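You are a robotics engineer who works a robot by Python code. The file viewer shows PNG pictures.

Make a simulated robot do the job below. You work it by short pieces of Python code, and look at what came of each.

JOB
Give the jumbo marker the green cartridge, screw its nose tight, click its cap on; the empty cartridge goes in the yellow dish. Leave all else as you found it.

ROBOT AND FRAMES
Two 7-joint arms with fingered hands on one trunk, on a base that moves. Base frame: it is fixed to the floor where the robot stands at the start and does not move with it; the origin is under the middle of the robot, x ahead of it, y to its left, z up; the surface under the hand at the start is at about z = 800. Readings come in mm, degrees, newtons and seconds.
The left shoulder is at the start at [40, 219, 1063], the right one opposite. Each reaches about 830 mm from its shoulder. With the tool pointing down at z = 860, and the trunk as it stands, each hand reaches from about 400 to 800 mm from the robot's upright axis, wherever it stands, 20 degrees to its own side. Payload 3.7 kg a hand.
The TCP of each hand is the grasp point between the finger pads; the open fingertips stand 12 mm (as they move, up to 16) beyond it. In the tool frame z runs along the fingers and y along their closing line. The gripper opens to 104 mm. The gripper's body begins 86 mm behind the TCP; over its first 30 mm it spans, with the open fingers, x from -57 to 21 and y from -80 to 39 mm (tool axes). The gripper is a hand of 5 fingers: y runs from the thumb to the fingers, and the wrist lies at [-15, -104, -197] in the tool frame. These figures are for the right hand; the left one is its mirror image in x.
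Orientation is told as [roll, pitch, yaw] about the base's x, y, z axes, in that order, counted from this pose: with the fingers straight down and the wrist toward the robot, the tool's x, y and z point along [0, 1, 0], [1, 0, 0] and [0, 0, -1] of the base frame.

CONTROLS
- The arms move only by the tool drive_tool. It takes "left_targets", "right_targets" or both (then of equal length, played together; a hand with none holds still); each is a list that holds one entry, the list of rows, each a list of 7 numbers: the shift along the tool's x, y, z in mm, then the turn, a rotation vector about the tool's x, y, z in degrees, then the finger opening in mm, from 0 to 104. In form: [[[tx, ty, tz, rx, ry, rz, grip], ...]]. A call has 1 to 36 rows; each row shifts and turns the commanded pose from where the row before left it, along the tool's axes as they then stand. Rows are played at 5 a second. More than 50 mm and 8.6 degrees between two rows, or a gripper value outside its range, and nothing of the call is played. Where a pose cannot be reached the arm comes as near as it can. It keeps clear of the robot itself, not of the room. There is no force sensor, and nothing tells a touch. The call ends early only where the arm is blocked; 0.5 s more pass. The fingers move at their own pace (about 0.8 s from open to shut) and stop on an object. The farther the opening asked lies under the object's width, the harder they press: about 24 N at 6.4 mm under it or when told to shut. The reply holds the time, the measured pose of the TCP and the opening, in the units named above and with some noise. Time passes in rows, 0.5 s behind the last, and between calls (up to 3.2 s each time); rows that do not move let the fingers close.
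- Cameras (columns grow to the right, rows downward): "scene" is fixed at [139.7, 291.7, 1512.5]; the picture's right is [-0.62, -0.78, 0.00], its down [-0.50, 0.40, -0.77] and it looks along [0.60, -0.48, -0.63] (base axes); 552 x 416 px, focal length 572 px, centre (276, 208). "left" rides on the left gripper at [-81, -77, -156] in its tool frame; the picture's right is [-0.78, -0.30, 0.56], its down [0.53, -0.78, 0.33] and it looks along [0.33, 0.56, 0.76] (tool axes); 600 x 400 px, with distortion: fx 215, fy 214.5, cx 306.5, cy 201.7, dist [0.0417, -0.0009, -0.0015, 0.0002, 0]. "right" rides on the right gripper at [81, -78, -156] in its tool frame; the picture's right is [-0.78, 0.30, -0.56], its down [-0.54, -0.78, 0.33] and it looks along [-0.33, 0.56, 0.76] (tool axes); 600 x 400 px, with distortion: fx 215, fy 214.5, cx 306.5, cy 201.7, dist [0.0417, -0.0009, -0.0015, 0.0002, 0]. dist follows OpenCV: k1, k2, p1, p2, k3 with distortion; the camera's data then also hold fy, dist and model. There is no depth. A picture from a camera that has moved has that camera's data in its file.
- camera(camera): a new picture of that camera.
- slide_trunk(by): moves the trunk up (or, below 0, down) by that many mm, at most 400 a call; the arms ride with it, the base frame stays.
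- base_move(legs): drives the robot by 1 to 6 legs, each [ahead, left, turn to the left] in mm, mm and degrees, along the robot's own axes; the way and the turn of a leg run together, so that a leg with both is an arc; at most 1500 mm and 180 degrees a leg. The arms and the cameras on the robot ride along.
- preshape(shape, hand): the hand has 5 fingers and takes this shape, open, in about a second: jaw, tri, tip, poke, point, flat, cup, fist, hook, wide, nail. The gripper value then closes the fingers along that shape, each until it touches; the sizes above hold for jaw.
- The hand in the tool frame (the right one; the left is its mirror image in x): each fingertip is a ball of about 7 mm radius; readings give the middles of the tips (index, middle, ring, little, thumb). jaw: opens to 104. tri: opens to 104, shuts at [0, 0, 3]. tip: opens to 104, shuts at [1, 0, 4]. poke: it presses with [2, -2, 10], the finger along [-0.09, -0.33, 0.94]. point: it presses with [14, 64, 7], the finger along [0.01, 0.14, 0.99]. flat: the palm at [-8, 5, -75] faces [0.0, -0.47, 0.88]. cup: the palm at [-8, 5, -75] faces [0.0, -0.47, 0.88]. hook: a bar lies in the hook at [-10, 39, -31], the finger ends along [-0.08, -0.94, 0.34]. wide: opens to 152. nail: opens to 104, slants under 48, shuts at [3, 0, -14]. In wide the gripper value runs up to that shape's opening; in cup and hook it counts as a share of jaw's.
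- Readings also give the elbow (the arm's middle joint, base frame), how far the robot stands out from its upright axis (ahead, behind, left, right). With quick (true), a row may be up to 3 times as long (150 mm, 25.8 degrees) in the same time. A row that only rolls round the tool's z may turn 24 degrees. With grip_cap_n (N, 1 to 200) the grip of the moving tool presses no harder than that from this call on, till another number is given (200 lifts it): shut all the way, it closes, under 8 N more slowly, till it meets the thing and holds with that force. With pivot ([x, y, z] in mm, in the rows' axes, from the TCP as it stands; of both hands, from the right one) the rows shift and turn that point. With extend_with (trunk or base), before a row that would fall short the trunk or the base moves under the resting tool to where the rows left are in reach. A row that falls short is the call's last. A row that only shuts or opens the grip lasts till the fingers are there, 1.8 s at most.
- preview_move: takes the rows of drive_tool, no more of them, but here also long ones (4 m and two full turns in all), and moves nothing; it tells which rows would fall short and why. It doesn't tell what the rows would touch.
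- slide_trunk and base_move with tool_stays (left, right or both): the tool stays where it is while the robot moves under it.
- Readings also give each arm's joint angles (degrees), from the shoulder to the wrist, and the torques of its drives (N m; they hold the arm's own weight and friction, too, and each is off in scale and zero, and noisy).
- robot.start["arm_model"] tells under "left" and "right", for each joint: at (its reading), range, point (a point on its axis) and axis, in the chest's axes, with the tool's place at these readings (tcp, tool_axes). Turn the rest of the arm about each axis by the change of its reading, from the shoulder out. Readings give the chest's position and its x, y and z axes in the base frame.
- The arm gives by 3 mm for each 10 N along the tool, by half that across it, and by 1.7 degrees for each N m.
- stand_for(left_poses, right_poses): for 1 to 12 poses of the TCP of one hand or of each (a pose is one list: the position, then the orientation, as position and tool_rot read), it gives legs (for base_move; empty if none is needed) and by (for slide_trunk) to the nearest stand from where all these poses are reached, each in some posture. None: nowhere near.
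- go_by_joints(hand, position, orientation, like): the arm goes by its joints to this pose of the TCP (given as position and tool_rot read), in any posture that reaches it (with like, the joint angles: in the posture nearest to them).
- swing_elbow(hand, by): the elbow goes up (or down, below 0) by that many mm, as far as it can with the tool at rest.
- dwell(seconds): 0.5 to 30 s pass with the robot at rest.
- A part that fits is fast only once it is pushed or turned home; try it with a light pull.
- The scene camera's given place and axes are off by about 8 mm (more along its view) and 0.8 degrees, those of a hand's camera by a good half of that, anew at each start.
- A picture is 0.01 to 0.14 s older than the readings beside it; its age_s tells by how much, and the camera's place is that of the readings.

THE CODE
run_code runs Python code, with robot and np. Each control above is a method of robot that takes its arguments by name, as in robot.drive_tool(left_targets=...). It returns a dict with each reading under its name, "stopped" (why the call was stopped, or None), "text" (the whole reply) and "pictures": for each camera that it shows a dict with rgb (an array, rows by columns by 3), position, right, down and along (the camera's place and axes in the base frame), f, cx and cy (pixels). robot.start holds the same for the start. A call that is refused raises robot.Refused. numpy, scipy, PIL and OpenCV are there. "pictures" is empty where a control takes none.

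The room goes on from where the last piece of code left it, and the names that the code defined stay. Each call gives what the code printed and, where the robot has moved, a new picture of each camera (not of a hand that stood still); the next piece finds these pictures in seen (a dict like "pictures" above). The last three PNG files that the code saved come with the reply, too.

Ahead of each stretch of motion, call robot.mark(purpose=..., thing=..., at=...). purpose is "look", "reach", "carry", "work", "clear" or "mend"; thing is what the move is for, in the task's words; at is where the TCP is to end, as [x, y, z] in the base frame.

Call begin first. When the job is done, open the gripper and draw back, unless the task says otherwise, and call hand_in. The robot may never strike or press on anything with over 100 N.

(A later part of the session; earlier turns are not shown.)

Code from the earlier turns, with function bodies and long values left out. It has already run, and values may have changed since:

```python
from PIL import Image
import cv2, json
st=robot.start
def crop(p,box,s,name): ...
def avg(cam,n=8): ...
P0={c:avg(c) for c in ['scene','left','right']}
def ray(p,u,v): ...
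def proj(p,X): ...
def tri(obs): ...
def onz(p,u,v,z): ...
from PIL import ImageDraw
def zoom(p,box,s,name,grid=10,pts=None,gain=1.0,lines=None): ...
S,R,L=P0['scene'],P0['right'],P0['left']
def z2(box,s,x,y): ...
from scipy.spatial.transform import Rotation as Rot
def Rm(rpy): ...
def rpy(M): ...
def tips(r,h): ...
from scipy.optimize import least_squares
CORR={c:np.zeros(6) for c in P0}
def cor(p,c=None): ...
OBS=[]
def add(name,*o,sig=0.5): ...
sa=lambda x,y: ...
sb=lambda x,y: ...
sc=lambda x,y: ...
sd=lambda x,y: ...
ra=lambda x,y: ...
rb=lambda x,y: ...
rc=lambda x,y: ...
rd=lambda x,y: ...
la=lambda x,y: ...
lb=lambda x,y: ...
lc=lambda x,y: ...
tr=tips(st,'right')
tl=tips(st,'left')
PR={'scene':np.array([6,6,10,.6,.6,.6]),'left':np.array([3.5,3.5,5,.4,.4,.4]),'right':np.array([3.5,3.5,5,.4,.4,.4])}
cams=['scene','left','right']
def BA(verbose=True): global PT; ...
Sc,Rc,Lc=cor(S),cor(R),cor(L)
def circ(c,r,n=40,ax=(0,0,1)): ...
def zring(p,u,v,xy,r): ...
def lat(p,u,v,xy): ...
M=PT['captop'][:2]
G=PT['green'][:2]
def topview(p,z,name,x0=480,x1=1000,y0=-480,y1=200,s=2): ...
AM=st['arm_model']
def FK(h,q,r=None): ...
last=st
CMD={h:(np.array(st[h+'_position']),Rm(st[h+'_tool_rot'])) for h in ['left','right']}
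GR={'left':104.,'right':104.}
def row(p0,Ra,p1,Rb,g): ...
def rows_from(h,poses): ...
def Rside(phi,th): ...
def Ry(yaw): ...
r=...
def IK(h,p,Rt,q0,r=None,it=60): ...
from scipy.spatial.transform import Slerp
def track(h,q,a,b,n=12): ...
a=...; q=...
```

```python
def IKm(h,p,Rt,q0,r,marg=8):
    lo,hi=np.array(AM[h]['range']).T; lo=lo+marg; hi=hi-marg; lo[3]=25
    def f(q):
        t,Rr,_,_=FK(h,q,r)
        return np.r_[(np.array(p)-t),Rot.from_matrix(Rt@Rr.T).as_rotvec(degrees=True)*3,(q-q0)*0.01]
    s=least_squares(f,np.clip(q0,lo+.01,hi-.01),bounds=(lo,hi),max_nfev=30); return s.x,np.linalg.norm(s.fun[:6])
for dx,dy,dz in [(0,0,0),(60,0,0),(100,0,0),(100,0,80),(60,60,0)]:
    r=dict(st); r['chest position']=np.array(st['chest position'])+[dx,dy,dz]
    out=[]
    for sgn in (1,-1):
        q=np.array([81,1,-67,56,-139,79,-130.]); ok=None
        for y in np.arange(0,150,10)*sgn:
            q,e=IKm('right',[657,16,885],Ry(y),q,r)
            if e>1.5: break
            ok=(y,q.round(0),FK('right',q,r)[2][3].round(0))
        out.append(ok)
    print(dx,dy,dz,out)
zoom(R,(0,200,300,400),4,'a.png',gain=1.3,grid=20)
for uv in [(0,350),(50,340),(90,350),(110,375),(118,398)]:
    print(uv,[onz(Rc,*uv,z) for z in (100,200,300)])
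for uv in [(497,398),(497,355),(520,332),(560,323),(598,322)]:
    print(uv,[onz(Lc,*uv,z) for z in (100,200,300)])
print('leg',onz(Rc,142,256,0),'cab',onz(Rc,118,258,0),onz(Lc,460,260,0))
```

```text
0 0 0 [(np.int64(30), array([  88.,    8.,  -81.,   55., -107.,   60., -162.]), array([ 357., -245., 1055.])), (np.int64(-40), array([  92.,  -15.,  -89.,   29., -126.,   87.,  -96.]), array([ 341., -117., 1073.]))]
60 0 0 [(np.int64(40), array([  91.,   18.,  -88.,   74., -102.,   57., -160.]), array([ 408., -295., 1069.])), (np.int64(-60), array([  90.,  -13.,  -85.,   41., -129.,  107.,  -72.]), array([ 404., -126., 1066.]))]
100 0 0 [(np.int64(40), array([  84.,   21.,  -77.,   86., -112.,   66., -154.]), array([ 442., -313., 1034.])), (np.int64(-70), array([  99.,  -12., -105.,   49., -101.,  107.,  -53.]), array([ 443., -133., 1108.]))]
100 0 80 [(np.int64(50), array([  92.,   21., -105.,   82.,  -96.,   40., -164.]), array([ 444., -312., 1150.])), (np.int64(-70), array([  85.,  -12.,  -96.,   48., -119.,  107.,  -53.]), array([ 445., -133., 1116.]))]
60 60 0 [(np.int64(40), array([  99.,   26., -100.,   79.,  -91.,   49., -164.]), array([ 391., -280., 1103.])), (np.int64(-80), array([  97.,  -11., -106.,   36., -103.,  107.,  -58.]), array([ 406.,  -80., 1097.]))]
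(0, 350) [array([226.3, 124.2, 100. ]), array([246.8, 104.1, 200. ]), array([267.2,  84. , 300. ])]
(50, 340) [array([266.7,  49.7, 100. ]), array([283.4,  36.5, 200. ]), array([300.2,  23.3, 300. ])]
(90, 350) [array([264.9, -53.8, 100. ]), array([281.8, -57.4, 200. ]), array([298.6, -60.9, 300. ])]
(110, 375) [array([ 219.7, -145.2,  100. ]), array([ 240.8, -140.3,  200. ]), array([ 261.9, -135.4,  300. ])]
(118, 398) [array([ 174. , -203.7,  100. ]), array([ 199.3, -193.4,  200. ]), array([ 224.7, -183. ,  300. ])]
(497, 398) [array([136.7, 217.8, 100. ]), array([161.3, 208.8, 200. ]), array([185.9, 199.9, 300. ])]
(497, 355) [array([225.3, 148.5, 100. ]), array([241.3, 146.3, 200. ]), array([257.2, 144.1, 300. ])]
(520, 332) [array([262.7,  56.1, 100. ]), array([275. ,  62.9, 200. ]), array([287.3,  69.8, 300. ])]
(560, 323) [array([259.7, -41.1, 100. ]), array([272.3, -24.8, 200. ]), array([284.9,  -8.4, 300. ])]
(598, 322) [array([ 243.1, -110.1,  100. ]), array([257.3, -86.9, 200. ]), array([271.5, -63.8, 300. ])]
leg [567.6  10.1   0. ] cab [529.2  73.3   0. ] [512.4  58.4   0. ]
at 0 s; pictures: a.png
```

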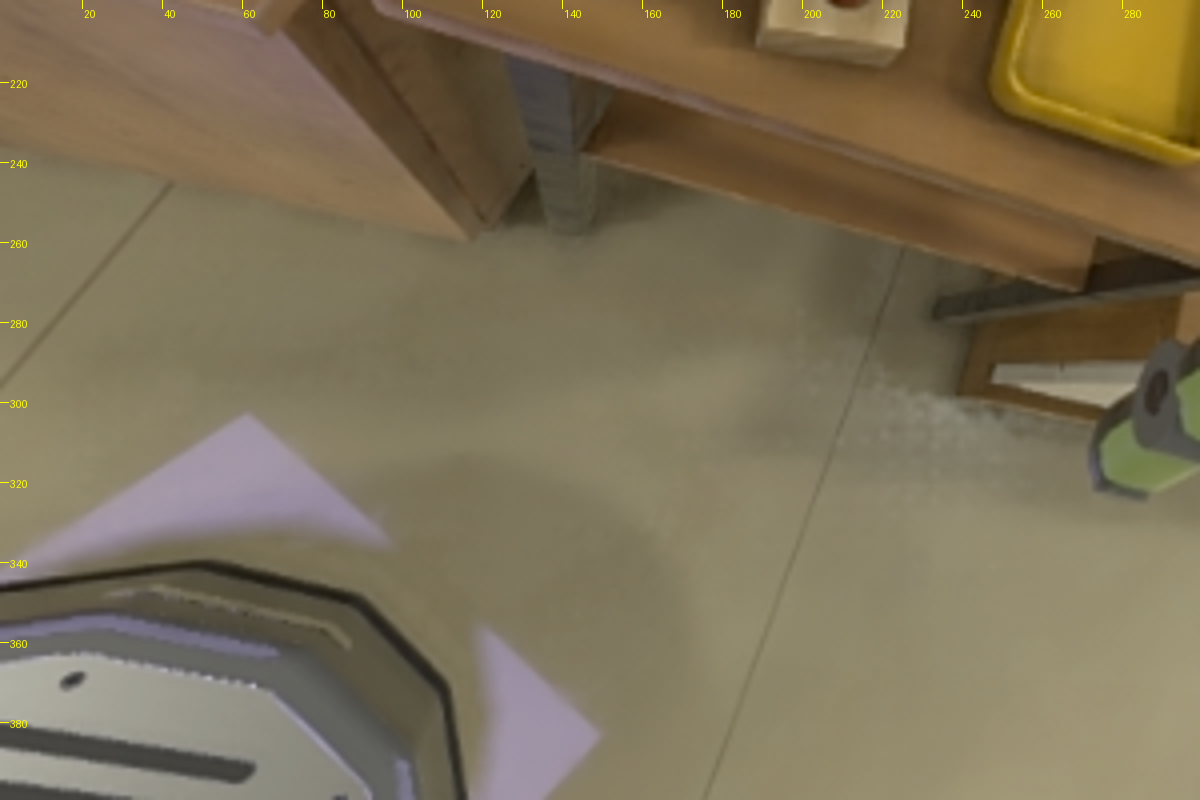

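```python
robot.mark(purpose="reach",thing="jumbo marker",at=[623,-133,1027])
r=robot.base_move(legs=[[100,40,0]]); print(r['text'])
r=robot.preshape(shape='tri',hand='right'); print(r['text']); last=r
```

```text
time: 1.8
left_position: [558.4, 244.3, 975.1]
left_tool_rot: [-0.2, 0.1, 0.3]
left_width: 103.6
left_shape: jaw
left_fingertips: [[-6.3, 58.0, 2.9], [11.2, 59.4, 3.6], [28.0, 60.2, 0.4], [42.9, 56.1, -18.5], [-0.2, -59.0, 2.0]]
left_joint angles: [74.0, 48.5, -46.3, 122.2, 61.8, -105.5, 56.6]
left_joint torques: [12.78, 1.23, 5.6, 0.16, -0.35, 0.39, -0.02]
left_elbow: [355.2, 487.0, 1015.2]
right_position: [625.0, -132.2, 1025.6]
right_tool_rot: [-0.1, 0.1, 0.3]
right_width: 103.5
right_shape: jaw
right_fingertips: [[6.4, 57.8, 2.8], [-11.1, 59.5, 3.7], [-28.4, 59.2, 0.9], [-43.2, 57.5, -18.6], [0.6, -59.7, 2.5]]
right_joint angles: [85.3, 37.1, -51.6, 103.3, -120.0, 105.4, -129.2]
right_joint torques: [15.34, 2.08, 5.18, 1.0, -0.58, -0.49, -0.07]
right_elbow: [407.1, -357.6, 1052.9]
trunk travel left (down, up): [-300.0, 171.0]
robot x, y, heading: [104.2, 36.6, 0.2]
stands out: [598.0, 398.0, 523.0, 476.0]
chest position: [104.8, 40.6, 1062.7]
chest axes: [[1.0, 0.0024, -0.0019], [-0.0024, 1.0, -0.0002], [0.0019, 0.0003, 1.0]]
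time: 2.7
left_position: [558.7, 244.4, 975.1]
left_tool_rot: [-0.2, 0.1, 0.3]
left_width: 103.6
left_shape: jaw
left_fingertips: [[-6.3, 58.0, 2.9], [11.2, 59.4, 3.6], [28.0, 60.2, 0.4], [42.9, 56.1, -18.5], [-0.2, -59.0, 2.0]]
left_joint angles: [74.0, 48.5, -46.3, 122.1, 61.7, -105.5, 56.6]
left_joint torques: [11.73, 0.65, 5.73, 0.15, -0.36, 0.41, -0.01]
left_elbow: [355.2, 487.0, 1015.2]
right_position: [625.2, -132.3, 1025.6]
right_tool_rot: [-0.1, 0.1, 0.2]
right_width: 101.9
right_shape: tri
right_fingertips: [[9.0, 58.1, 3.3], [-9.4, 59.1, 3.4], [-24.0, -7.7, -49.9], [-37.6, -9.3, -55.9], [0.6, -59.7, 2.5]]
right_joint angles: [85.3, 37.1, -51.7, 103.2, -120.1, 105.4, -129.2]
right_joint torques: [14.69, 0.95, 4.85, 0.33, -0.65, -0.61, -0.2]
right_elbow: [407.1, -357.6, 1052.9]
trunk travel left (down, up): [-300.0, 171.0]
robot x, y, heading: [104.1, 36.6, 0.2]
stands out: [599.0, 398.0, 523.0, 476.0]
chest position: [104.7, 40.6, 1062.7]
chest axes: [[1.0, 0.0024, -0.0019], [-0.0024, 1.0, -0.0003], [0.0019, 0.0003, 1.0]]
at 3 s; pictures: scene, right, left
```

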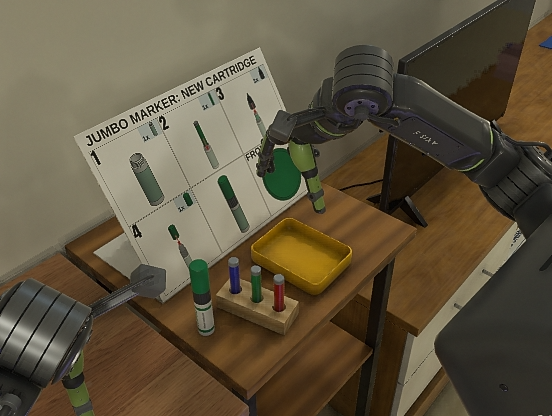

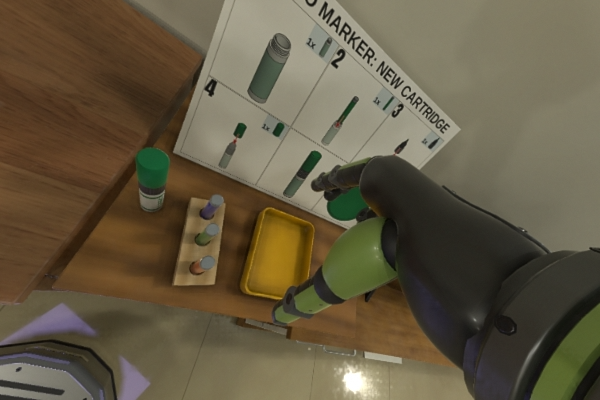

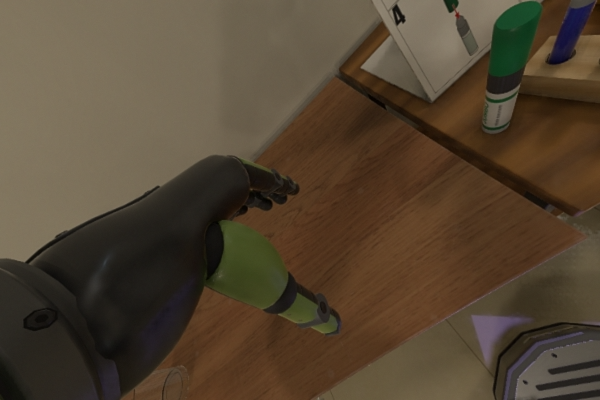

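```python
def snap(n=6,which=cams):
    out={}
    for c in which:
        out[c]=avg(c,n); out[c]['cam']=c
    return out
P1=snap()
zoom(P1['left'],(80,320,260,400),6,'a.png',gain=1.5)
zoom(P1['left'],(330,0,600,150),5.5,'b.png',gain=1.4)
zoom(P1['right'],(120,60,340,310),5.5,'c.png',gain=1.3)
L1=cor(P1['left'])
for uv in [(135,385),(160,366),(188,375),(185,398)]: print(uv,[onz(L1,*uv,z) for z in (790,850,900)])
for h in ['left','right']:
  for P_,r_ in [(P0,st),(P1,last)]:
    p=P_[h]; Rt=Rm(r_[h+'_tool_rot']); print(h,(Rt.T@(p['position']-np.array(r_[h+'_position']))).round(2),(Rt.T@p['along']).round(4))
```

```text
(135, 385) [array([565.1, 887.9, 790. ]), array([551.5, 757.1, 850. ]), array([540.1, 648.2, 900. ])]
(160, 366) [array([576.4, 791.2, 790. ]), array([560.7, 678. , 850. ]), array([547.7, 583.6, 900. ])]
(188, 375) [array([535.2, 688.2, 790. ]), array([527. , 593.7, 850. ]), array([520.2, 514.9, 900. ])]
(185, 398) [array([501.7, 695.5, 790. ]), array([499.6, 599.6, 850. ]), array([497.9, 519.8, 900. ])]
left [ -80.8   -79.87 -156.06] [0.334  0.5555 0.7614]
left [ -79.74  -77.49 -154.49] [0.3336 0.5569 0.7607]
right [  83.2   -76.84 -154.43] [-0.3341  0.5572  0.7603]
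right [  82.4   -77.38 -155.91] [-0.3345  0.5545  0.762 ]
at 3 s; pictures: a.png, b.png, c.png
```

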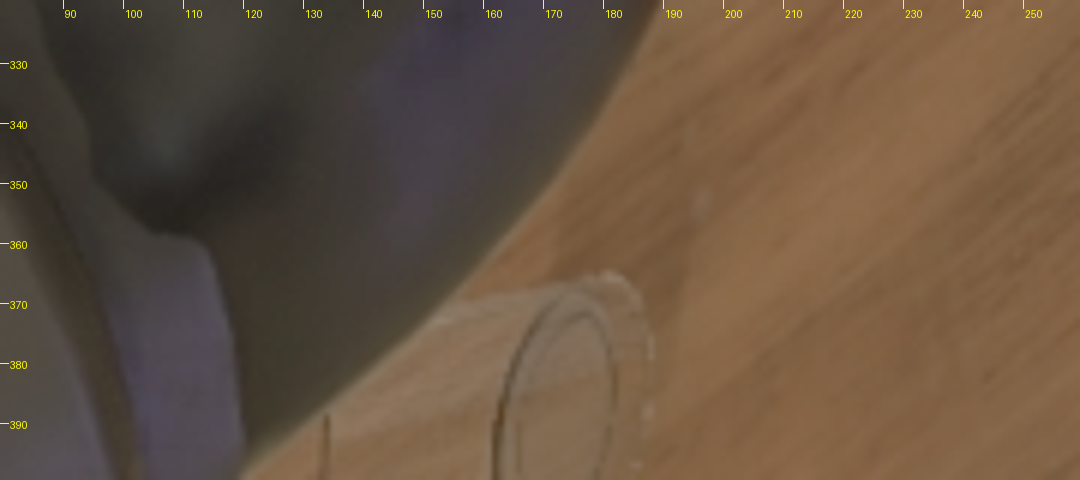

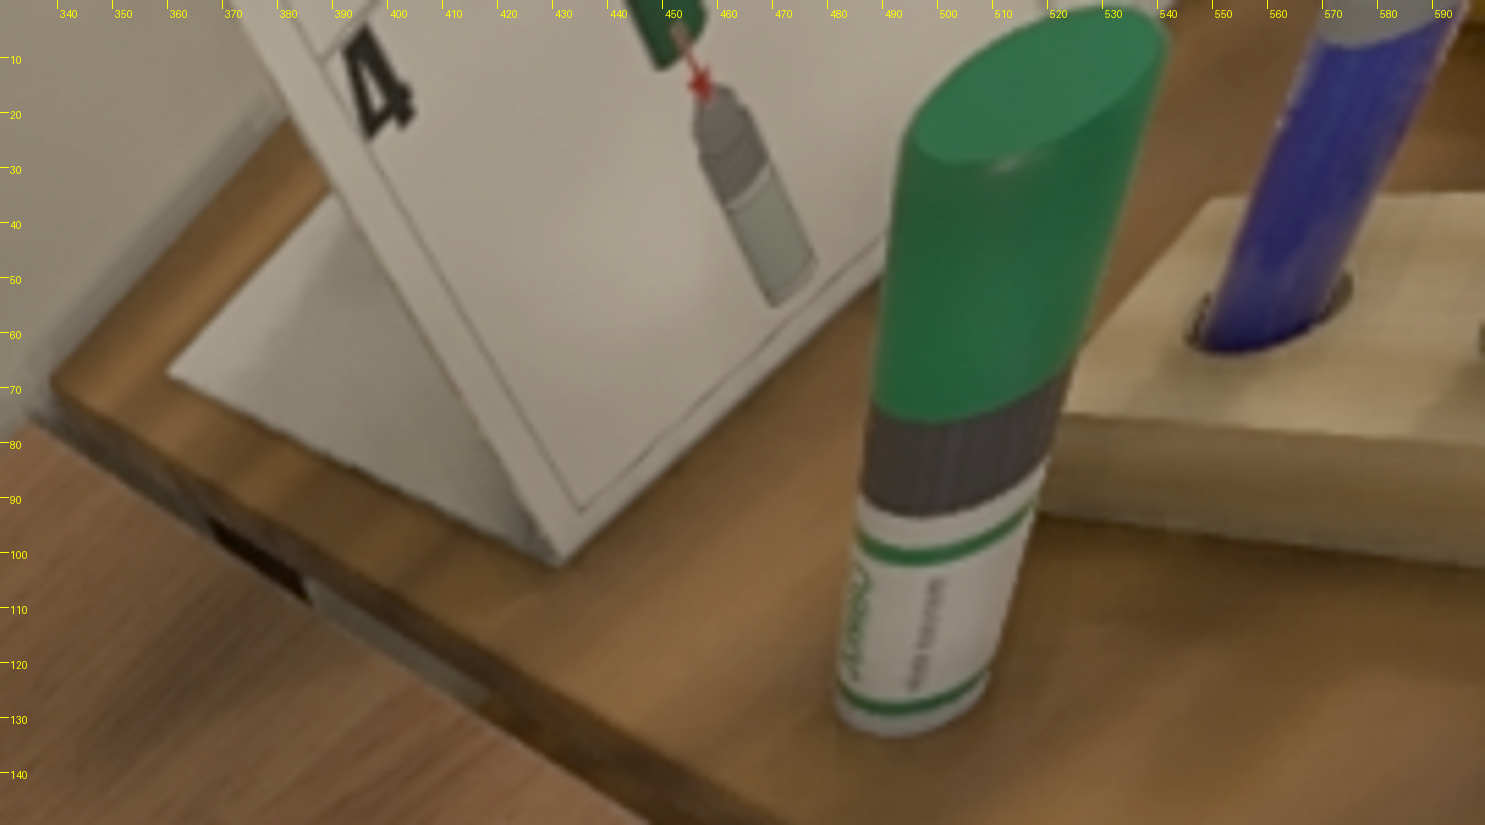

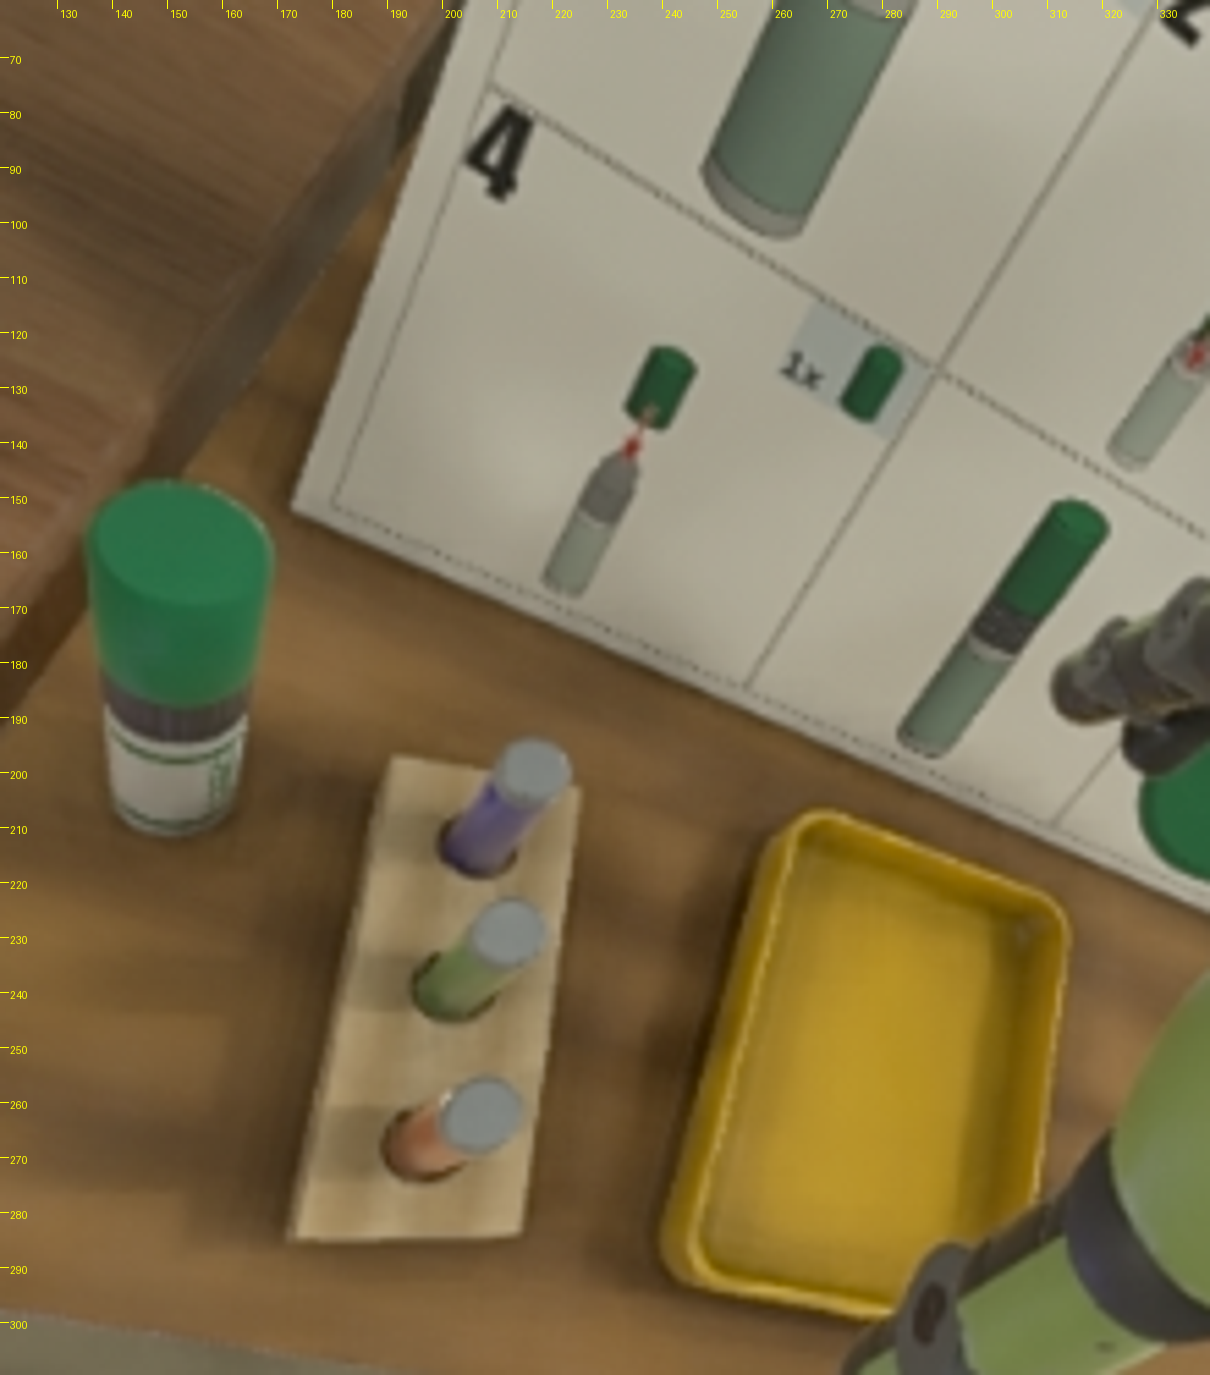

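```python
for h in ['left','right']:
    print(h,'cam moved',P1[h]['position']-P0[h]['position'],'tcp moved',np.array(last[h+'_position'])-st[h+'_position'],'elbow',np.array(last[h+'_elbow'])-st[h+'_elbow'],'FK',FK(h,last[h+'_joint angles'],last)[0]-FK(h,st[h+'_joint angles'],st)[0])
    print('  tcp from cam', [ (P_[h]['position']-Rm(r_[h+'_tool_rot'])@np.array([81 if h=='right' else -81,-77.5,-156])).round(1) for P_,r_ in [(P0,st),(P1,last)]], 'FK',FK(h,st[h+'_joint angles'],st)[0].round(1),FK(h,last[h+'_joint angles'],last)[0].round(1))
l1=lambda x,y:(P1['left'],z2((330,0),5.5,x,y)); r1=lambda x,y:(P1['right'],z2((120,60),5.5,x,y))
add('captop',l1(1037,84),r1(180,542)); add('blue',r1(533,770)); add('green',r1(508,932)); add('red',r1(482,1114))
add('rFL',r1(392,757)); add('rNL',r1(288,1241)); add('rNR',r1(521,1235))
add('ar4',l1(701,86),r1(631,447)); add('ar2',r1(1196,355)); add('x1',r1(936,370)); add('fBL',l1(584,512),r1(331,505)); add('bBL',l1(560,570),r1(291,511),sig=.7)
add('bfoot',l1(165,372),sig=.7); add('tBL',l1(48,383),sig=.8)
BA()
```

```text
left cam moved [101.8  40.8  -1.7] tcp moved [99.  39.6 -0.4] elbow [97.6 41.7  1. ] FK [102.11024205  41.08187208   0.07959342]
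  tcp from cam [array([457.3, 205. , 975.6]), array([558.7, 245.7, 973.6])] FK [456.3 204.6 976.8] [558.4 245.7 976.9]
right cam moved [101.1  39.8   0.1] tcp moved [102.2  40.6  -1.1] elbow [101.7  38.6  -0.5] FK [102.78976076  41.01162217  -0.56875826]
  tcp from cam [array([ 523.7, -170.7, 1025.1]), array([ 625.3, -130.9, 1025.5])] FK [ 521.1 -172.7 1028.3] [ 623.9 -131.7 1027.8]
scene [ 3.97  0.39 -7.43  0.26  0.21  0.37]
left [-0.01 -2.77  9.88 -0.11  0.77 -0.21]
right [ 0.56  0.83  2.49 -0.87 -0.29 -0.12]
ar2 [ 871.  -146.4  964.2]
ar3 [ 902.8 -276.6  975.5]
ar4 [789.6 -25.7 864.7]
bBL [742.6  42.2 800.9]
bTR [ 967.1 -341.4 1064.5]
bfoot [923.7  79.7 805.9]
blue [668.7 -54.3 896.8]
cabB [970.9 124.2 796.4]
cabF [503.8  43.6 797.9]
captop [653.7  16.  942.4]
disc [ 822.  -275.8  876.2]
fBL [745.8  33.  811.6]
green [631.7 -69.4 897.4]
nosetip [ 921.4 -274.2 1007.4]
rFL [679.5 -23.2 831.4]
rNL [564.1 -70.1 834.9]
rNLb [565.7 -71.1 803.7]
rNR [ 584.1 -116.7  832.7]
red [595.3 -84.8 897.4]
tBL [977.5 111.5 799.8]
tFL [524.7  30.6 801. ]
x1 [834.8 -84.9 925.3]
x2 [ 859.2 -216.4  926.1]
res [ 582.19649775 -201.3        1025.59335892] right [0.4 1.7]
res [ 463.29163708 -172.3        1024.40840712] right [ 1.  -0.9]
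res [ 463.29163708 -172.3        1024.40840712] scene [0.  1.1]
res [400.69659921 204.6        973.60297742] left [-1.4 -3. ]
at 3 s; pictures: none, as the robot has not moved
```

```python
def dense(h,wps,rad=25):
    p0,Ra=CMD[h]; V=[np.r_[p0,0,0,0,GR[h]]]
    for w in wps:
        p,Rb,g=w[:3]
        rv=V[-1][3:6] if Rb is None else Rot.from_matrix(Rb@Ra.T).as_rotvec(degrees=True)
        V.append(np.r_[V[-1][:3] if p is None else p,rv,V[-1][6] if g is None else g])
    V=np.array(V,float); ln=lambda d:np.sqrt((d[:3]**2).sum()+9*(d[3:6]**2).sum()+0.25*d[6]**2)+1e-9
    out=[V[0]]
    for i in range(1,len(V)):
        if i<len(V)-1:
            rr=wps[i-1][3] if len(wps[i-1])>3 else rad
            d0,d1=V[i]-V[i-1],V[i+1]-V[i]
            a=V[i]-d0*min(.5,rr/ln(d0)); b=V[i]+d1*min(.5,rr/ln(d1))
            out+=list(np.linspace(out[-1],a,12)[1:])
            out+=[(1-t)**2*a+2*t*(1-t)*V[i]+t*t*b for t in np.linspace(0,1,12)[1:]]
        else: out+=list(np.linspace(out[-1],V[i],12)[1:])
    return np.array(out),Ra
def plan(h,wps,v=36,w=7,n=None,rad=25,acc=3,gv=25):
    D,Ra=dense(h,wps,rad); d=np.diff(D,axis=0)
    c=np.maximum.reduce([np.linalg.norm(d[:,:3],axis=1)/v,np.linalg.norm(d[:,3:6],axis=1)/w,np.abs(d[:,6])/gv])+1e-9
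    s=np.r_[0,np.cumsum(c)]
    def prof(n):
        k=np.arange(n); return np.minimum(1,np.minimum((k+.8)/(acc+.01),(n-k-.4)/(acc+.01)))
    if n is None:
        n=1
        while prof(n).sum()<s[-1]: n+=1
    u=np.cumsum(prof(n)); u=u/u[-1]*s[-1]
    X=np.array([np.interp(u,s,D[:,j]) for j in range(7)]).T
    return [(x[:3],Rot.from_rotvec(x[3:6],degrees=True).as_matrix()@Ra,float(np.clip(x[6],0,104))) for x in X]
LOG=[]
def show(r):
    for h in ['left','right']:
        print(h,r[h+'_position'],r[h+'_tool_rot'],'w',r[h+'_width'],'| err',(np.array(r[h+'_position'])-CMD[h][0]).round(1),Rot.from_matrix(Rm(r[h+'_tool_rot'])@CMD[h][1].T).as_rotvec(degrees=True).round(1))
        print('   tips',r[h+'_fingertips'],'\n   q',r[h+'_joint angles'],'elbow',r[h+'_elbow'],'tq',r[h+'_joint torques'])
    print('t',r['time'],'chest',r['chest position'],'stopped:',r['stopped'])
def drive(left=None,right=None,quiet=False,**kw):
    global last
    a={}
    if left: a['left_targets']=[rows_from('left',left)]
    if right: a['right_targets']=[rows_from('right',right)]
    r=robot.drive_tool(**a,**kw); last=r
    for h,ps in (('left',left),('right',right)):
        if ps: CMD[h]=(np.array(ps[-1][0],float),ps[-1][1]); GR[h]=ps[-1][2]
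    LOG.append(({k:v for k,v in r.items() if k!='pictures'},dict(CMD)))
    if not quiet or r['stopped']: show(r)
    if r['stopped']: print(r['text']); raise RuntimeError('stopped')
    return r
def prev(left=None,right=None):
    a={}
    if left: a['left_targets']=[rows_from('left',left)]
    if right: a['right_targets']=[rows_from('right',right)]
    t=robot.preview_move(**a)['text']; print(t.split('\n')[0]); return 'every row' in t
CMD['left']=(np.array([558.7,245.2,975.0]),Rm([0,0,0.2])); CMD['right']=(np.array([625.0,-131.6,1025.8]),Rm([0,0,0.2]))
RL=Rside(-80,15); aL=np.array([np.cos(np.radians(-80)),np.sin(np.radians(-80)),0])
MK=np.array([654,16.])
pl=np.r_[MK,872]-65*aL
Lp=plan('left',[(pl,RL,58)]); Rp=plan('right',[(np.r_[MK,985],Ry(15),50)],n=len(Lp))
print(len(Lp))
if prev(Lp,Rp):
    robot.mark(purpose="reach",thing="jumbo marker's barrel and cap",at=[float(x) for x in pl])
    r=drive(Lp,Rp)
```

```text
14
every row is in reach
left [642.1, 79.8, 872.9] [-74.9, 0.1, 9.7] w 59.0 | err [-0.6 -0.2  0.9] [ 0.1  0.1 -0.3]
   tips [[-6.5, 36.2, 3.4], [10.8, 35.9, 4.2], [27.5, 36.6, 0.3], [42.6, 37.3, -12.2], [0.1, -36.9, 3.5]] 
   q [28.2, 34.0, -35.0, 107.6, 48.1, -30.7, 78.2] elbow [283.4, 424.8, 829.2] tq [11.01, 1.8, 5.06, 5.43, -0.05, 1.14, -0.08]
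right [651.6, 15.9, 985.5] [0.0, 0.3, 15.1] w 49.5 | err [-2.4 -0.1  0.5] [-0.1  0.3  0.1]
   tips [[9.1, 31.8, 3.0], [-9.5, 32.5, 4.2], [-25.1, -7.0, -55.3], [-37.1, -7.6, -62.2], [1.0, -32.8, 1.9]] 
   q [87.2, 19.5, -62.7, 91.4, -122.0, 92.9, -132.1] elbow [447.4, -269.5, 1054.6] tq [16.81, 1.76, 5.96, 1.42, -0.5, -0.56, -0.1]
t 6.6 chest [105.0, 40.3, 1060.7] stopped: None
at 7 s; pictures: scene, right, left
```

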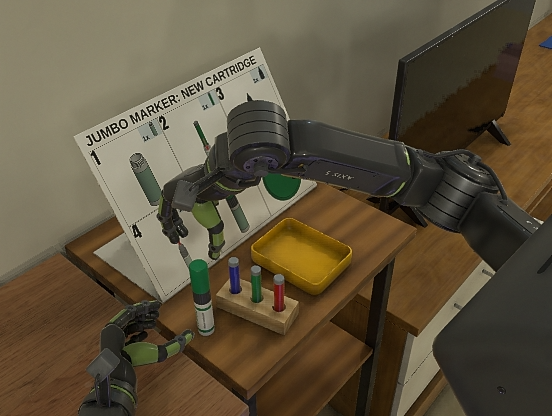

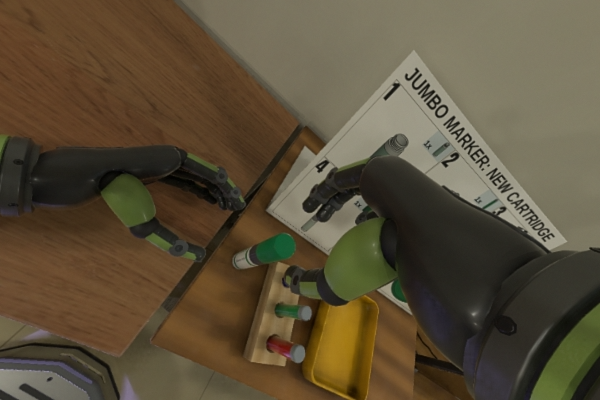

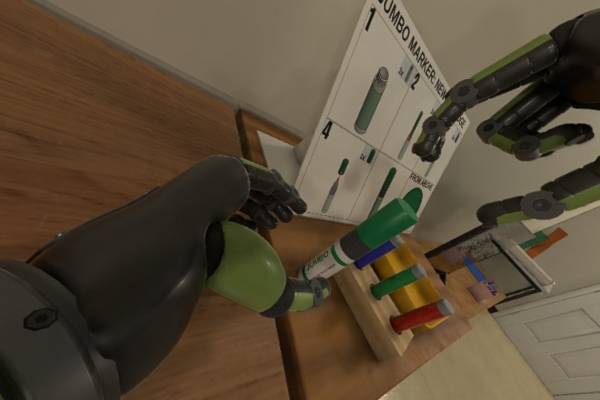

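```python
P2=snap(); r2=last
zoom(cor(P2['left']),(270,120,500,350),6,'a.png',gain=1.5)
zoom(cor(P2['right']),(160,150,360,370),6,'b.png',gain=1.5)
zoom(cor(P2['scene']),(100,200,270,390),7,'c.png',gain=1.5)
for c in cams:
    p=cor(P2[c]); print(c,'Ltips',proj(p,tips(r2,'left')).round(1).tolist(),'\n Rtips',proj(p,tips(r2,'right')).round(1).tolist(),'\n cap',proj(p,PT['captop']).round(1))
for h in ['left','right']:
    print(h,CMD[h][0].round(1),r2[h+'_position'],(P2[h]['position']-CMD[h][1]@np.array([81 if h=='right' else -81,-77.5,-156])).round(1),FK(h,r2[h+'_joint angles'],r2)[0].round(1))
```

```text
scene Ltips [[154.5, 306.4], [154.3, 315.6], [151.1, 325.3], [143.4, 336.4], [187.7, 336.3]] 
 Rtips [[174.3, 239.2], [183.2, 232.5], [208.2, 204.0], [214.0, 195.6], [213.3, 254.1]] 
 cap [[197.4 264.6]]
left Ltips [[300.3, 209.1], [286.9, 219.0], [271.3, 226.0], [250.7, 230.0], [321.3, 291.4]] 
 Rtips [[425.7, 149.9], [430.7, 156.3], [563.3, 137.6], [575.7, 135.7], [494.2, 216.5]] 
 cap [[408.7 210. ]]
right Ltips [[236.9, 203.8], [230.4, 206.2], [222.6, 205.7], [210.8, 200.9], [196.0, 253.9]] 
 Rtips [[308.2, 205.2], [322.3, 214.9], [376.9, 249.4], [396.8, 256.8], [292.8, 274.5]] 
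 cap [[285.2 244.6]]
left [642.7  80.  872. ] [642.1, 79.8, 872.9] [642.5  80.2 873.9] [641.7  79.5 875.3]
right [654.  16. 985.] [651.6, 15.9, 985.5] [651.2  17.4 986. ] [650.2  16.3 987.7]
at 7 s; pictures: a.png, b.png, c.png
```

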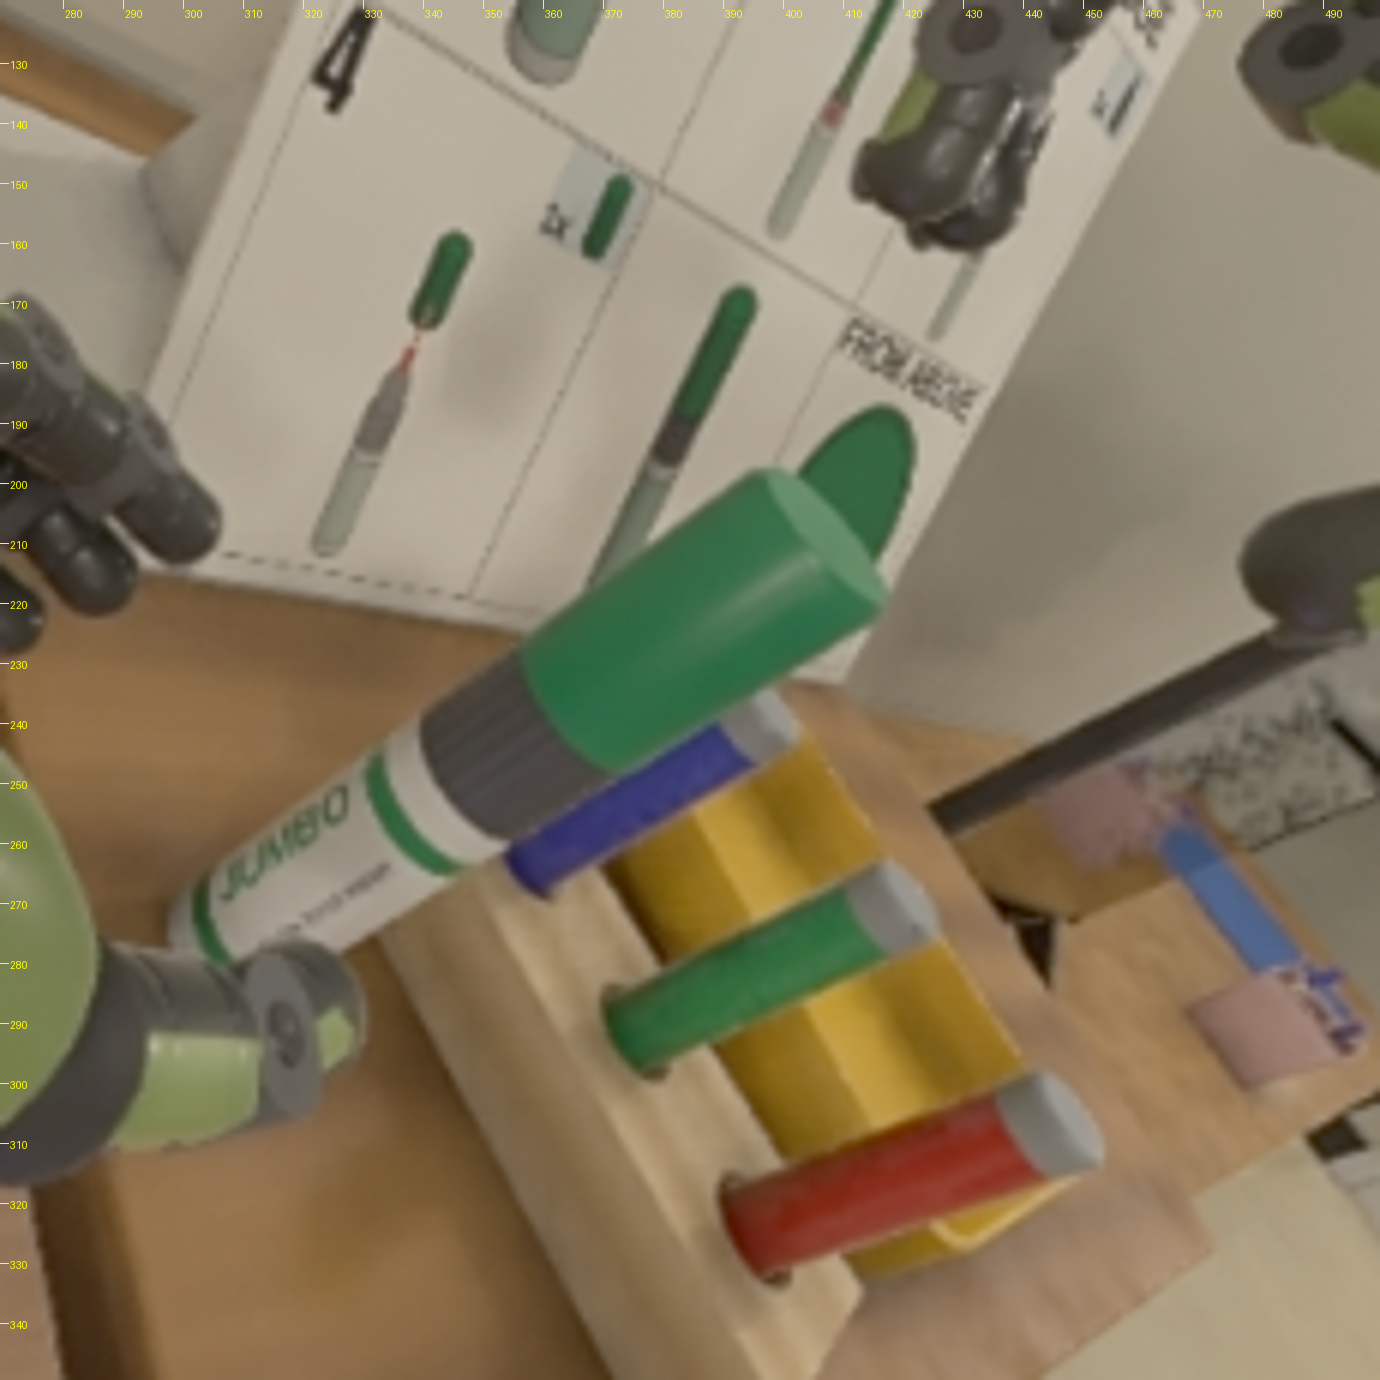

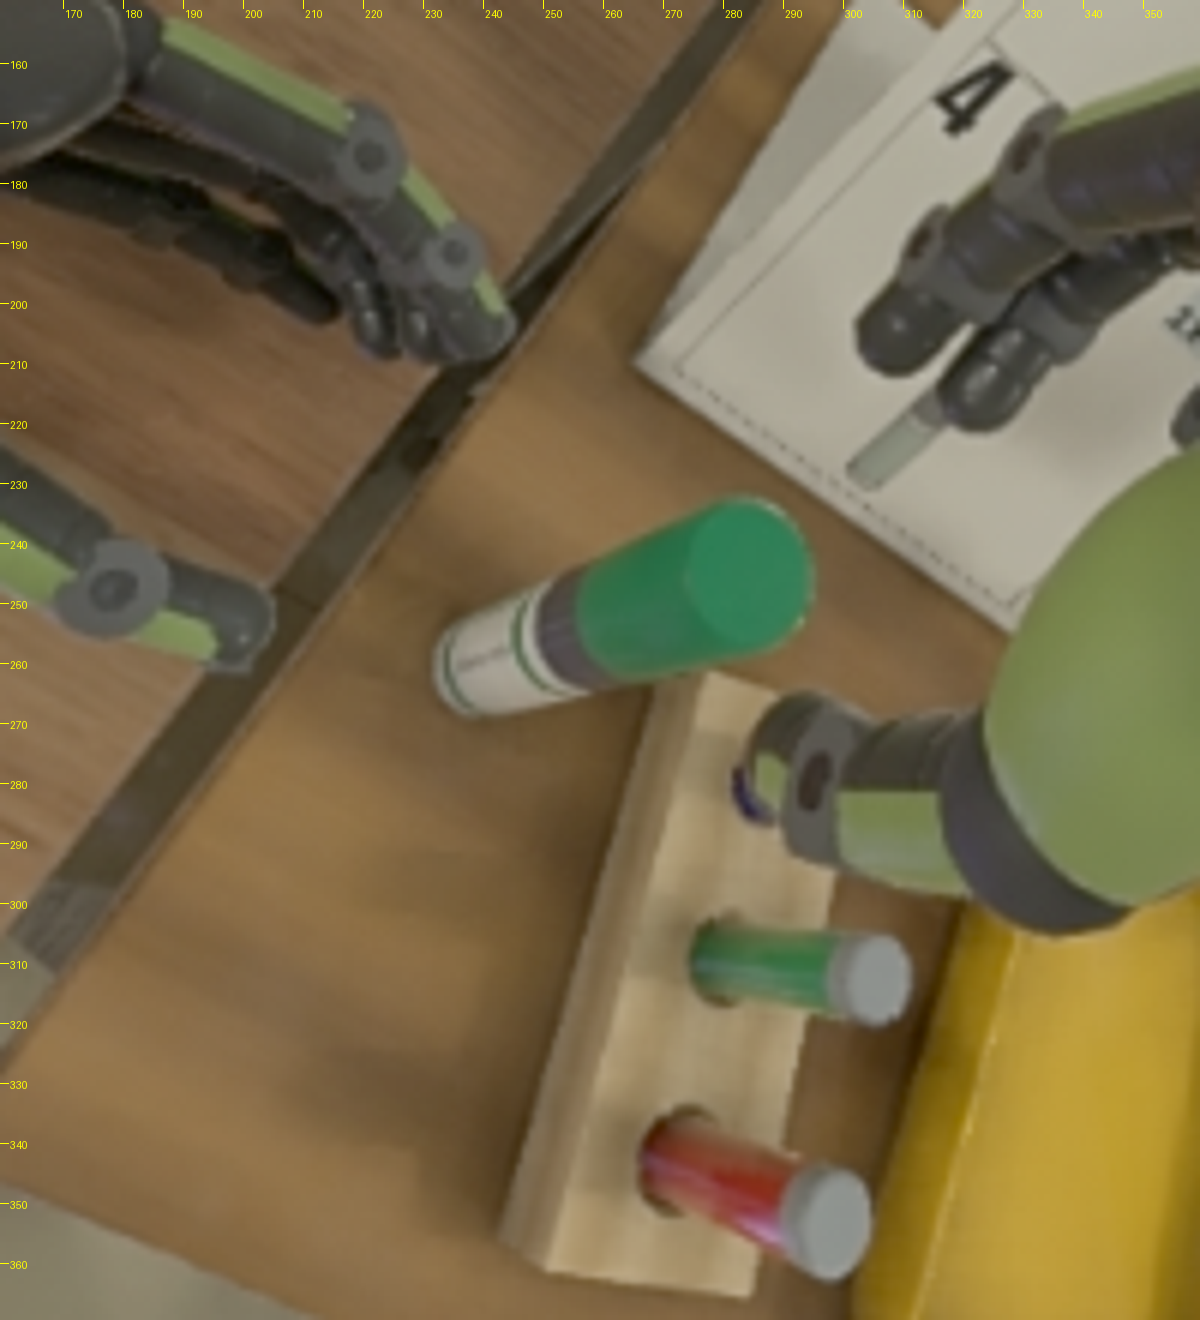

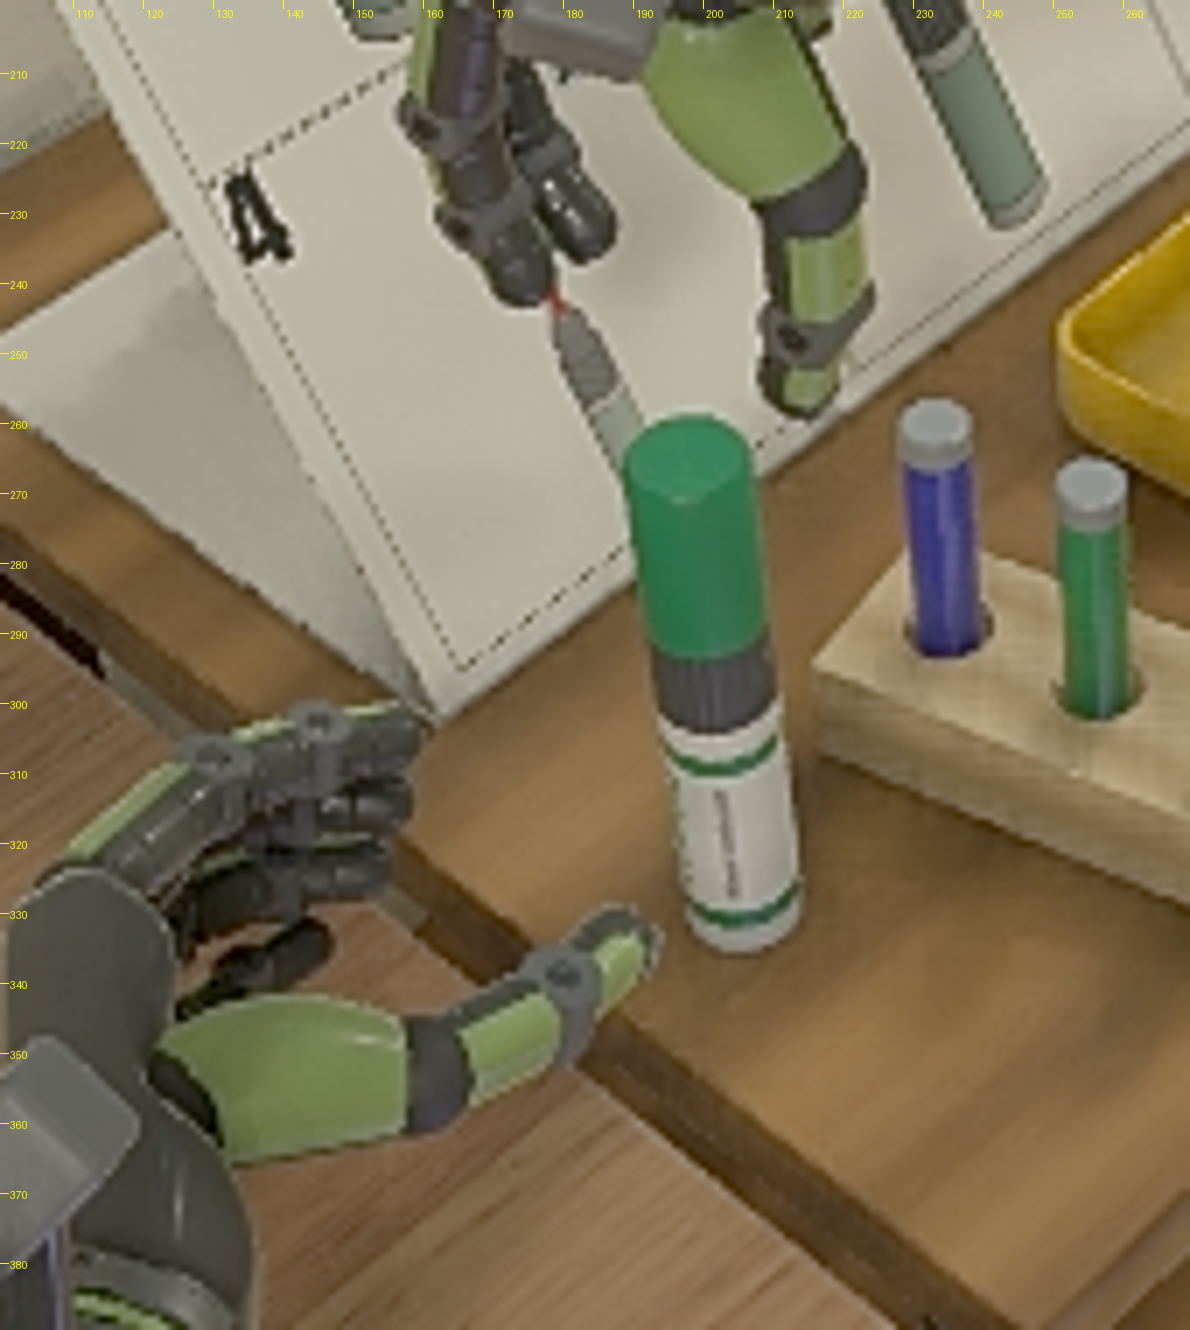

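```python
def camM(p):
    U,_,Vt=np.linalg.svd(np.c_[p['right'],p['down'],p['along']]); return U@Vt
MNT={}
for h in ['left','right']:
    MNT[h]=(np.array([81 if h=='right' else -81,-77.5,-156.]),Rot.from_matrix([Rm(r_[h+'_tool_rot']).T@camM(P_[h]) for P_,r_ in [(P0,st),(P1,r) if False else (P2,r2)]]).mean().as_matrix())
r1_={'left_position':[558.6,244.4,975.1],'left_tool_rot':[-.2,.1,.3],'right_position':[625.1,-132.3,1025.6],'right_tool_rot':[-.1,.1,.25],
     'left_fingertips':st['left_fingertips'],'right_fingertips':[[9.0,58.1,3.3],[-9.4,59.1,3.4],[-24,-7.7,-49.9],[-37.6,-9.3,-55.9],[.6,-59.7,2.5]]}
VW=[]  # views: dict with pics, reading, prior poses
def newview(P_,r_):
    v={'P':P_,'r':r_,'pose':{},'d':{h:np.zeros(6) for h in ['left','right']}}
    for h in ['left','right']:
        Rr=Rm(r_[h+'_tool_rot']); pr=np.array(r_[h+'_position'])
        if h in P_:
            Rc_=camM(P_[h])@MNT[h][1].T; Rr=Rot.from_matrix([Rr,Rc_]).mean().as_matrix()
            pr=(pr+P_[h]['position']-Rr@MNT[h][0])/2
        v['pose'][h]=(pr,Rr)
    VW.append(v); return len(VW)-1
for P_,r_ in [(P0,st),(P1,r1_),(P2,r2)]: newview(P_,r_)
def hpose(k,h,d=None):
    p,Rr=VW[k]['pose'][h]; d=VW[k]['d'][h] if d is None else d
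    return p+d[:3],Rot.from_rotvec(np.radians(d[3:])).as_matrix()@Rr
def camat(c,pose=None,cc=None,rgb=None):
    if c=='scene': q=cor(P0['scene'],cc)
    else:
        q=dict(P0[c]); q['position']=pose[0]+pose[1]@MNT[c][0]; q['right'],q['down'],q['along']=(pose[1]@MNT[c][1]).T; q=cor(q,cc)
    if rgb is not None: q['rgb']=rgb
    return q
def vcam(k,c): return camat(c,None if c=='scene' else hpose(k,c),None,VW[k]['P'][c]['rgb'])
OB=[]
for n,p,u,v,s in OBS:
    k=0 if any(p is x for x in P0.values()) else 1
    if not isinstance(n,str):
        for h,T in (('left',tl),('right',tr)):
            for i in range(5):
                if np.allclose(T[i],n): nn=(h,i)
        n=nn
    OB.append((n,k,p['cam'],u,v,s))
def ob(k,c,org,sc_,d,sig=.5):
    for n,(x,y) in d.items():
        u,v=z2(org,sc_,x,y); OB.append((n,k,c,u,v,sig*(1.6 if isinstance(n,tuple) else 1)*(1.5 if isinstance(n,tuple) and n[1]==4 else 1)))
ob(2,'left',(270,120),6,{'captop':(826,537),'green':(905,903),'red':(1068,1120),'ar4':(407,358),'ar2':(835,112),'x1':(661,187),('left',0):(180,524),('left',1):(97,577),('left',4):(318,1012),('right',0):(922,172),('right',1):(972,207),('right',4):(1305,562)})
ob(2,'right',(160,150),6,{'captop':(749,573),'green':(878,980),'red':(833,1224),'bBL':(634,362),'fBL':(675,367),'rFL':(707,672),'rNL':(547,1270),'rNR':(752,1297),('right',0):(894,338),('right',1):(976,394),('right',4):(797,750),('left',0):(472,328),('left',4):(237,622)})
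ob(2,'scene',(100,200),7,{('right',0):(522,277),('right',1):(585,234),('right',4):(795,381),('left',0):(392,742),('left',1):(384,805),('left',2):(362,872),('left',3):(306,947),('left',4):(622,942)})
def BA2(verbose=True):
    global PT
    names=sorted({o[0] for o in OB if isinstance(o[0],str)}); ks=sorted({o[1] for o in OB})
    hk=[(k,h) for k in ks for h in ['left','right']]
    x0=np.concatenate([CORR[c] for c in cams]+[VW[k]['d'][h] for k,h in hk]+[PT[n] if n in PT else tri([(vcam(o[1],o[2]),o[3],o[4]) for o in OB if o[0]==n])[0] for n in names])
    grp={}
    for o in OB: grp.setdefault((o[1],o[2]),[]).append(o)
    def f(x):
        cc={c:x[6*i:6*i+6] for i,c in enumerate(cams)}; dd=dict(zip(hk,x[18:18+6*len(hk)].reshape(-1,6))); X=dict(zip(names,x[18+6*len(hk):].reshape(-1,3)))
        po={a:hpose(*a,dd[a]) for a in hk}; r=[]
        for (k,c),os_ in grp.items():
            q=camat(c,po.get((k,c)),cc[c])
            XX=[X[o[0]] if isinstance(o[0],str) else po[k,o[0][0]][0]+po[k,o[0][0]][1]@np.array(VW[k]['r'][o[0][0]+'_fingertips'][o[0][1]]) for o in os_]
            A=np.array([o[3:6] for o in os_]); r.append(((proj(q,XX)-A[:,:2])/A[:,2:]).ravel())
        for c in cams: r.append(cc[c]/PR[c])
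        for a in hk: r.append(dd[a]/[.9,.9,.9,.12,.12,.12])
        return np.concatenate(r)
    s=least_squares(f,x0,loss='soft_l1',f_scale=2); x=s.x
    for i,c in enumerate(cams): CORR[c]=x[6*i:6*i+6]; print(c,CORR[c].round(2))
    for a,d in zip(hk,x[18:18+6*len(hk)].reshape(-1,6)): VW[a[0]]['d'][a[1]]=d; print(a,hpose(*a)[0].round(1),d.round(2))
    PT=dict(zip(names,x[18+6*len(hk):].reshape(-1,3))); r=f(x)
    if verbose:
        print({n:PT[n].round(1).tolist() for n in names})
        for i,o in enumerate([o for g in grp.values() for o in g]):
            e=r[2*i:2*i+2]*o[5]
            if np.linalg.norm(e)>1.2: print('res',o[:3],e.round(1))
BA2()
```

```text
scene [ 5.78  2.93 -8.32  0.35  0.05  0.42]
left [ 1.89 -0.25  9.74 -0.05  0.42 -0.28]
right [-1.2   0.81  1.4  -0.7  -0.31 -0.29]
(0, 'left') [458.5 204.8 975.6] [ 0.03 -0.11  0.04 -0.03  0.02  0.  ]
(0, 'right') [ 523.  -172.2 1025.7] [-0.3  -0.33 -0.19 -0.   -0.01  0.03]
(1, 'left') [559.1 245.2 974.4] [ 0.36  0.22  0.05 -0.01 -0.02 -0.  ]
(1, 'right') [ 625.1 -131.5 1025. ] [-0.    0.1  -0.51 -0.01 -0.03 -0.01]
(2, 'left') [641.9  79.7 874.2] [ 0.04 -0.1   1.03  0.02  0.03  0.03]
(2, 'right') [651.1  16.9 985.2] [ 0.02  0.26 -0.29 -0.02  0.08 -0.03]
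{'ar2': [868.7, -143.5, 965.9], 'ar3': [900.1, -273.3, 977.3], 'ar4': [788.3, -23.7, 865.4], 'bBL': [742.2, 43.9, 801.2], 'bTR': [963.6, -337.3, 1066.4], 'bfoot': [922.2, 81.9, 807.2], 'blue': [668.3, -52.8, 896.2], 'cabB': [968.6, 126.5, 798.2], 'cabF': [504.3, 44.3, 795.2], 'captop': [652.2, 17.4, 942.5], 'disc': [821.5, -273.9, 876.7], 'fBL': [744.9, 34.9, 812.0], 'green': [631.8, -68.3, 895.7], 'nosetip': [918.5, -270.9, 1009.2], 'rFL': [678.9, -21.6, 831.0], 'rNL': [564.5, -69.2, 832.9], 'rNLb': [565.8, -69.9, 802.1], 'rNR': [584.5, -115.8, 830.7], 'red': [595.0, -83.8, 896.1], 'tBL': [975.6, 113.9, 801.6], 'tFL': [523.8, 32.0, 800.5], 'x1': [832.9, -82.5, 926.7], 'x2': [857.7, -214.0, 927.2]}
res (('right', 1), 0, 'scene') [-0.7 -1. ]
res (('right', 2), 0, 'right') [-0.3  1.3]
res (('right', 4), 0, 'right') [ 0.3 -3.1]
res (('left', 4), 0, 'left') [-2.  -2.6]
res (('left', 4), 2, 'left') [-2.1  0.3]
res (('right', 1), 2, 'left') [-2.5  0.5]
res (('right', 4), 2, 'left') [5.2 1.3]
res (('left', 4), 2, 'right') [-1.6  0.7]
at 7 s; pictures: none, as the robot has not moved
```

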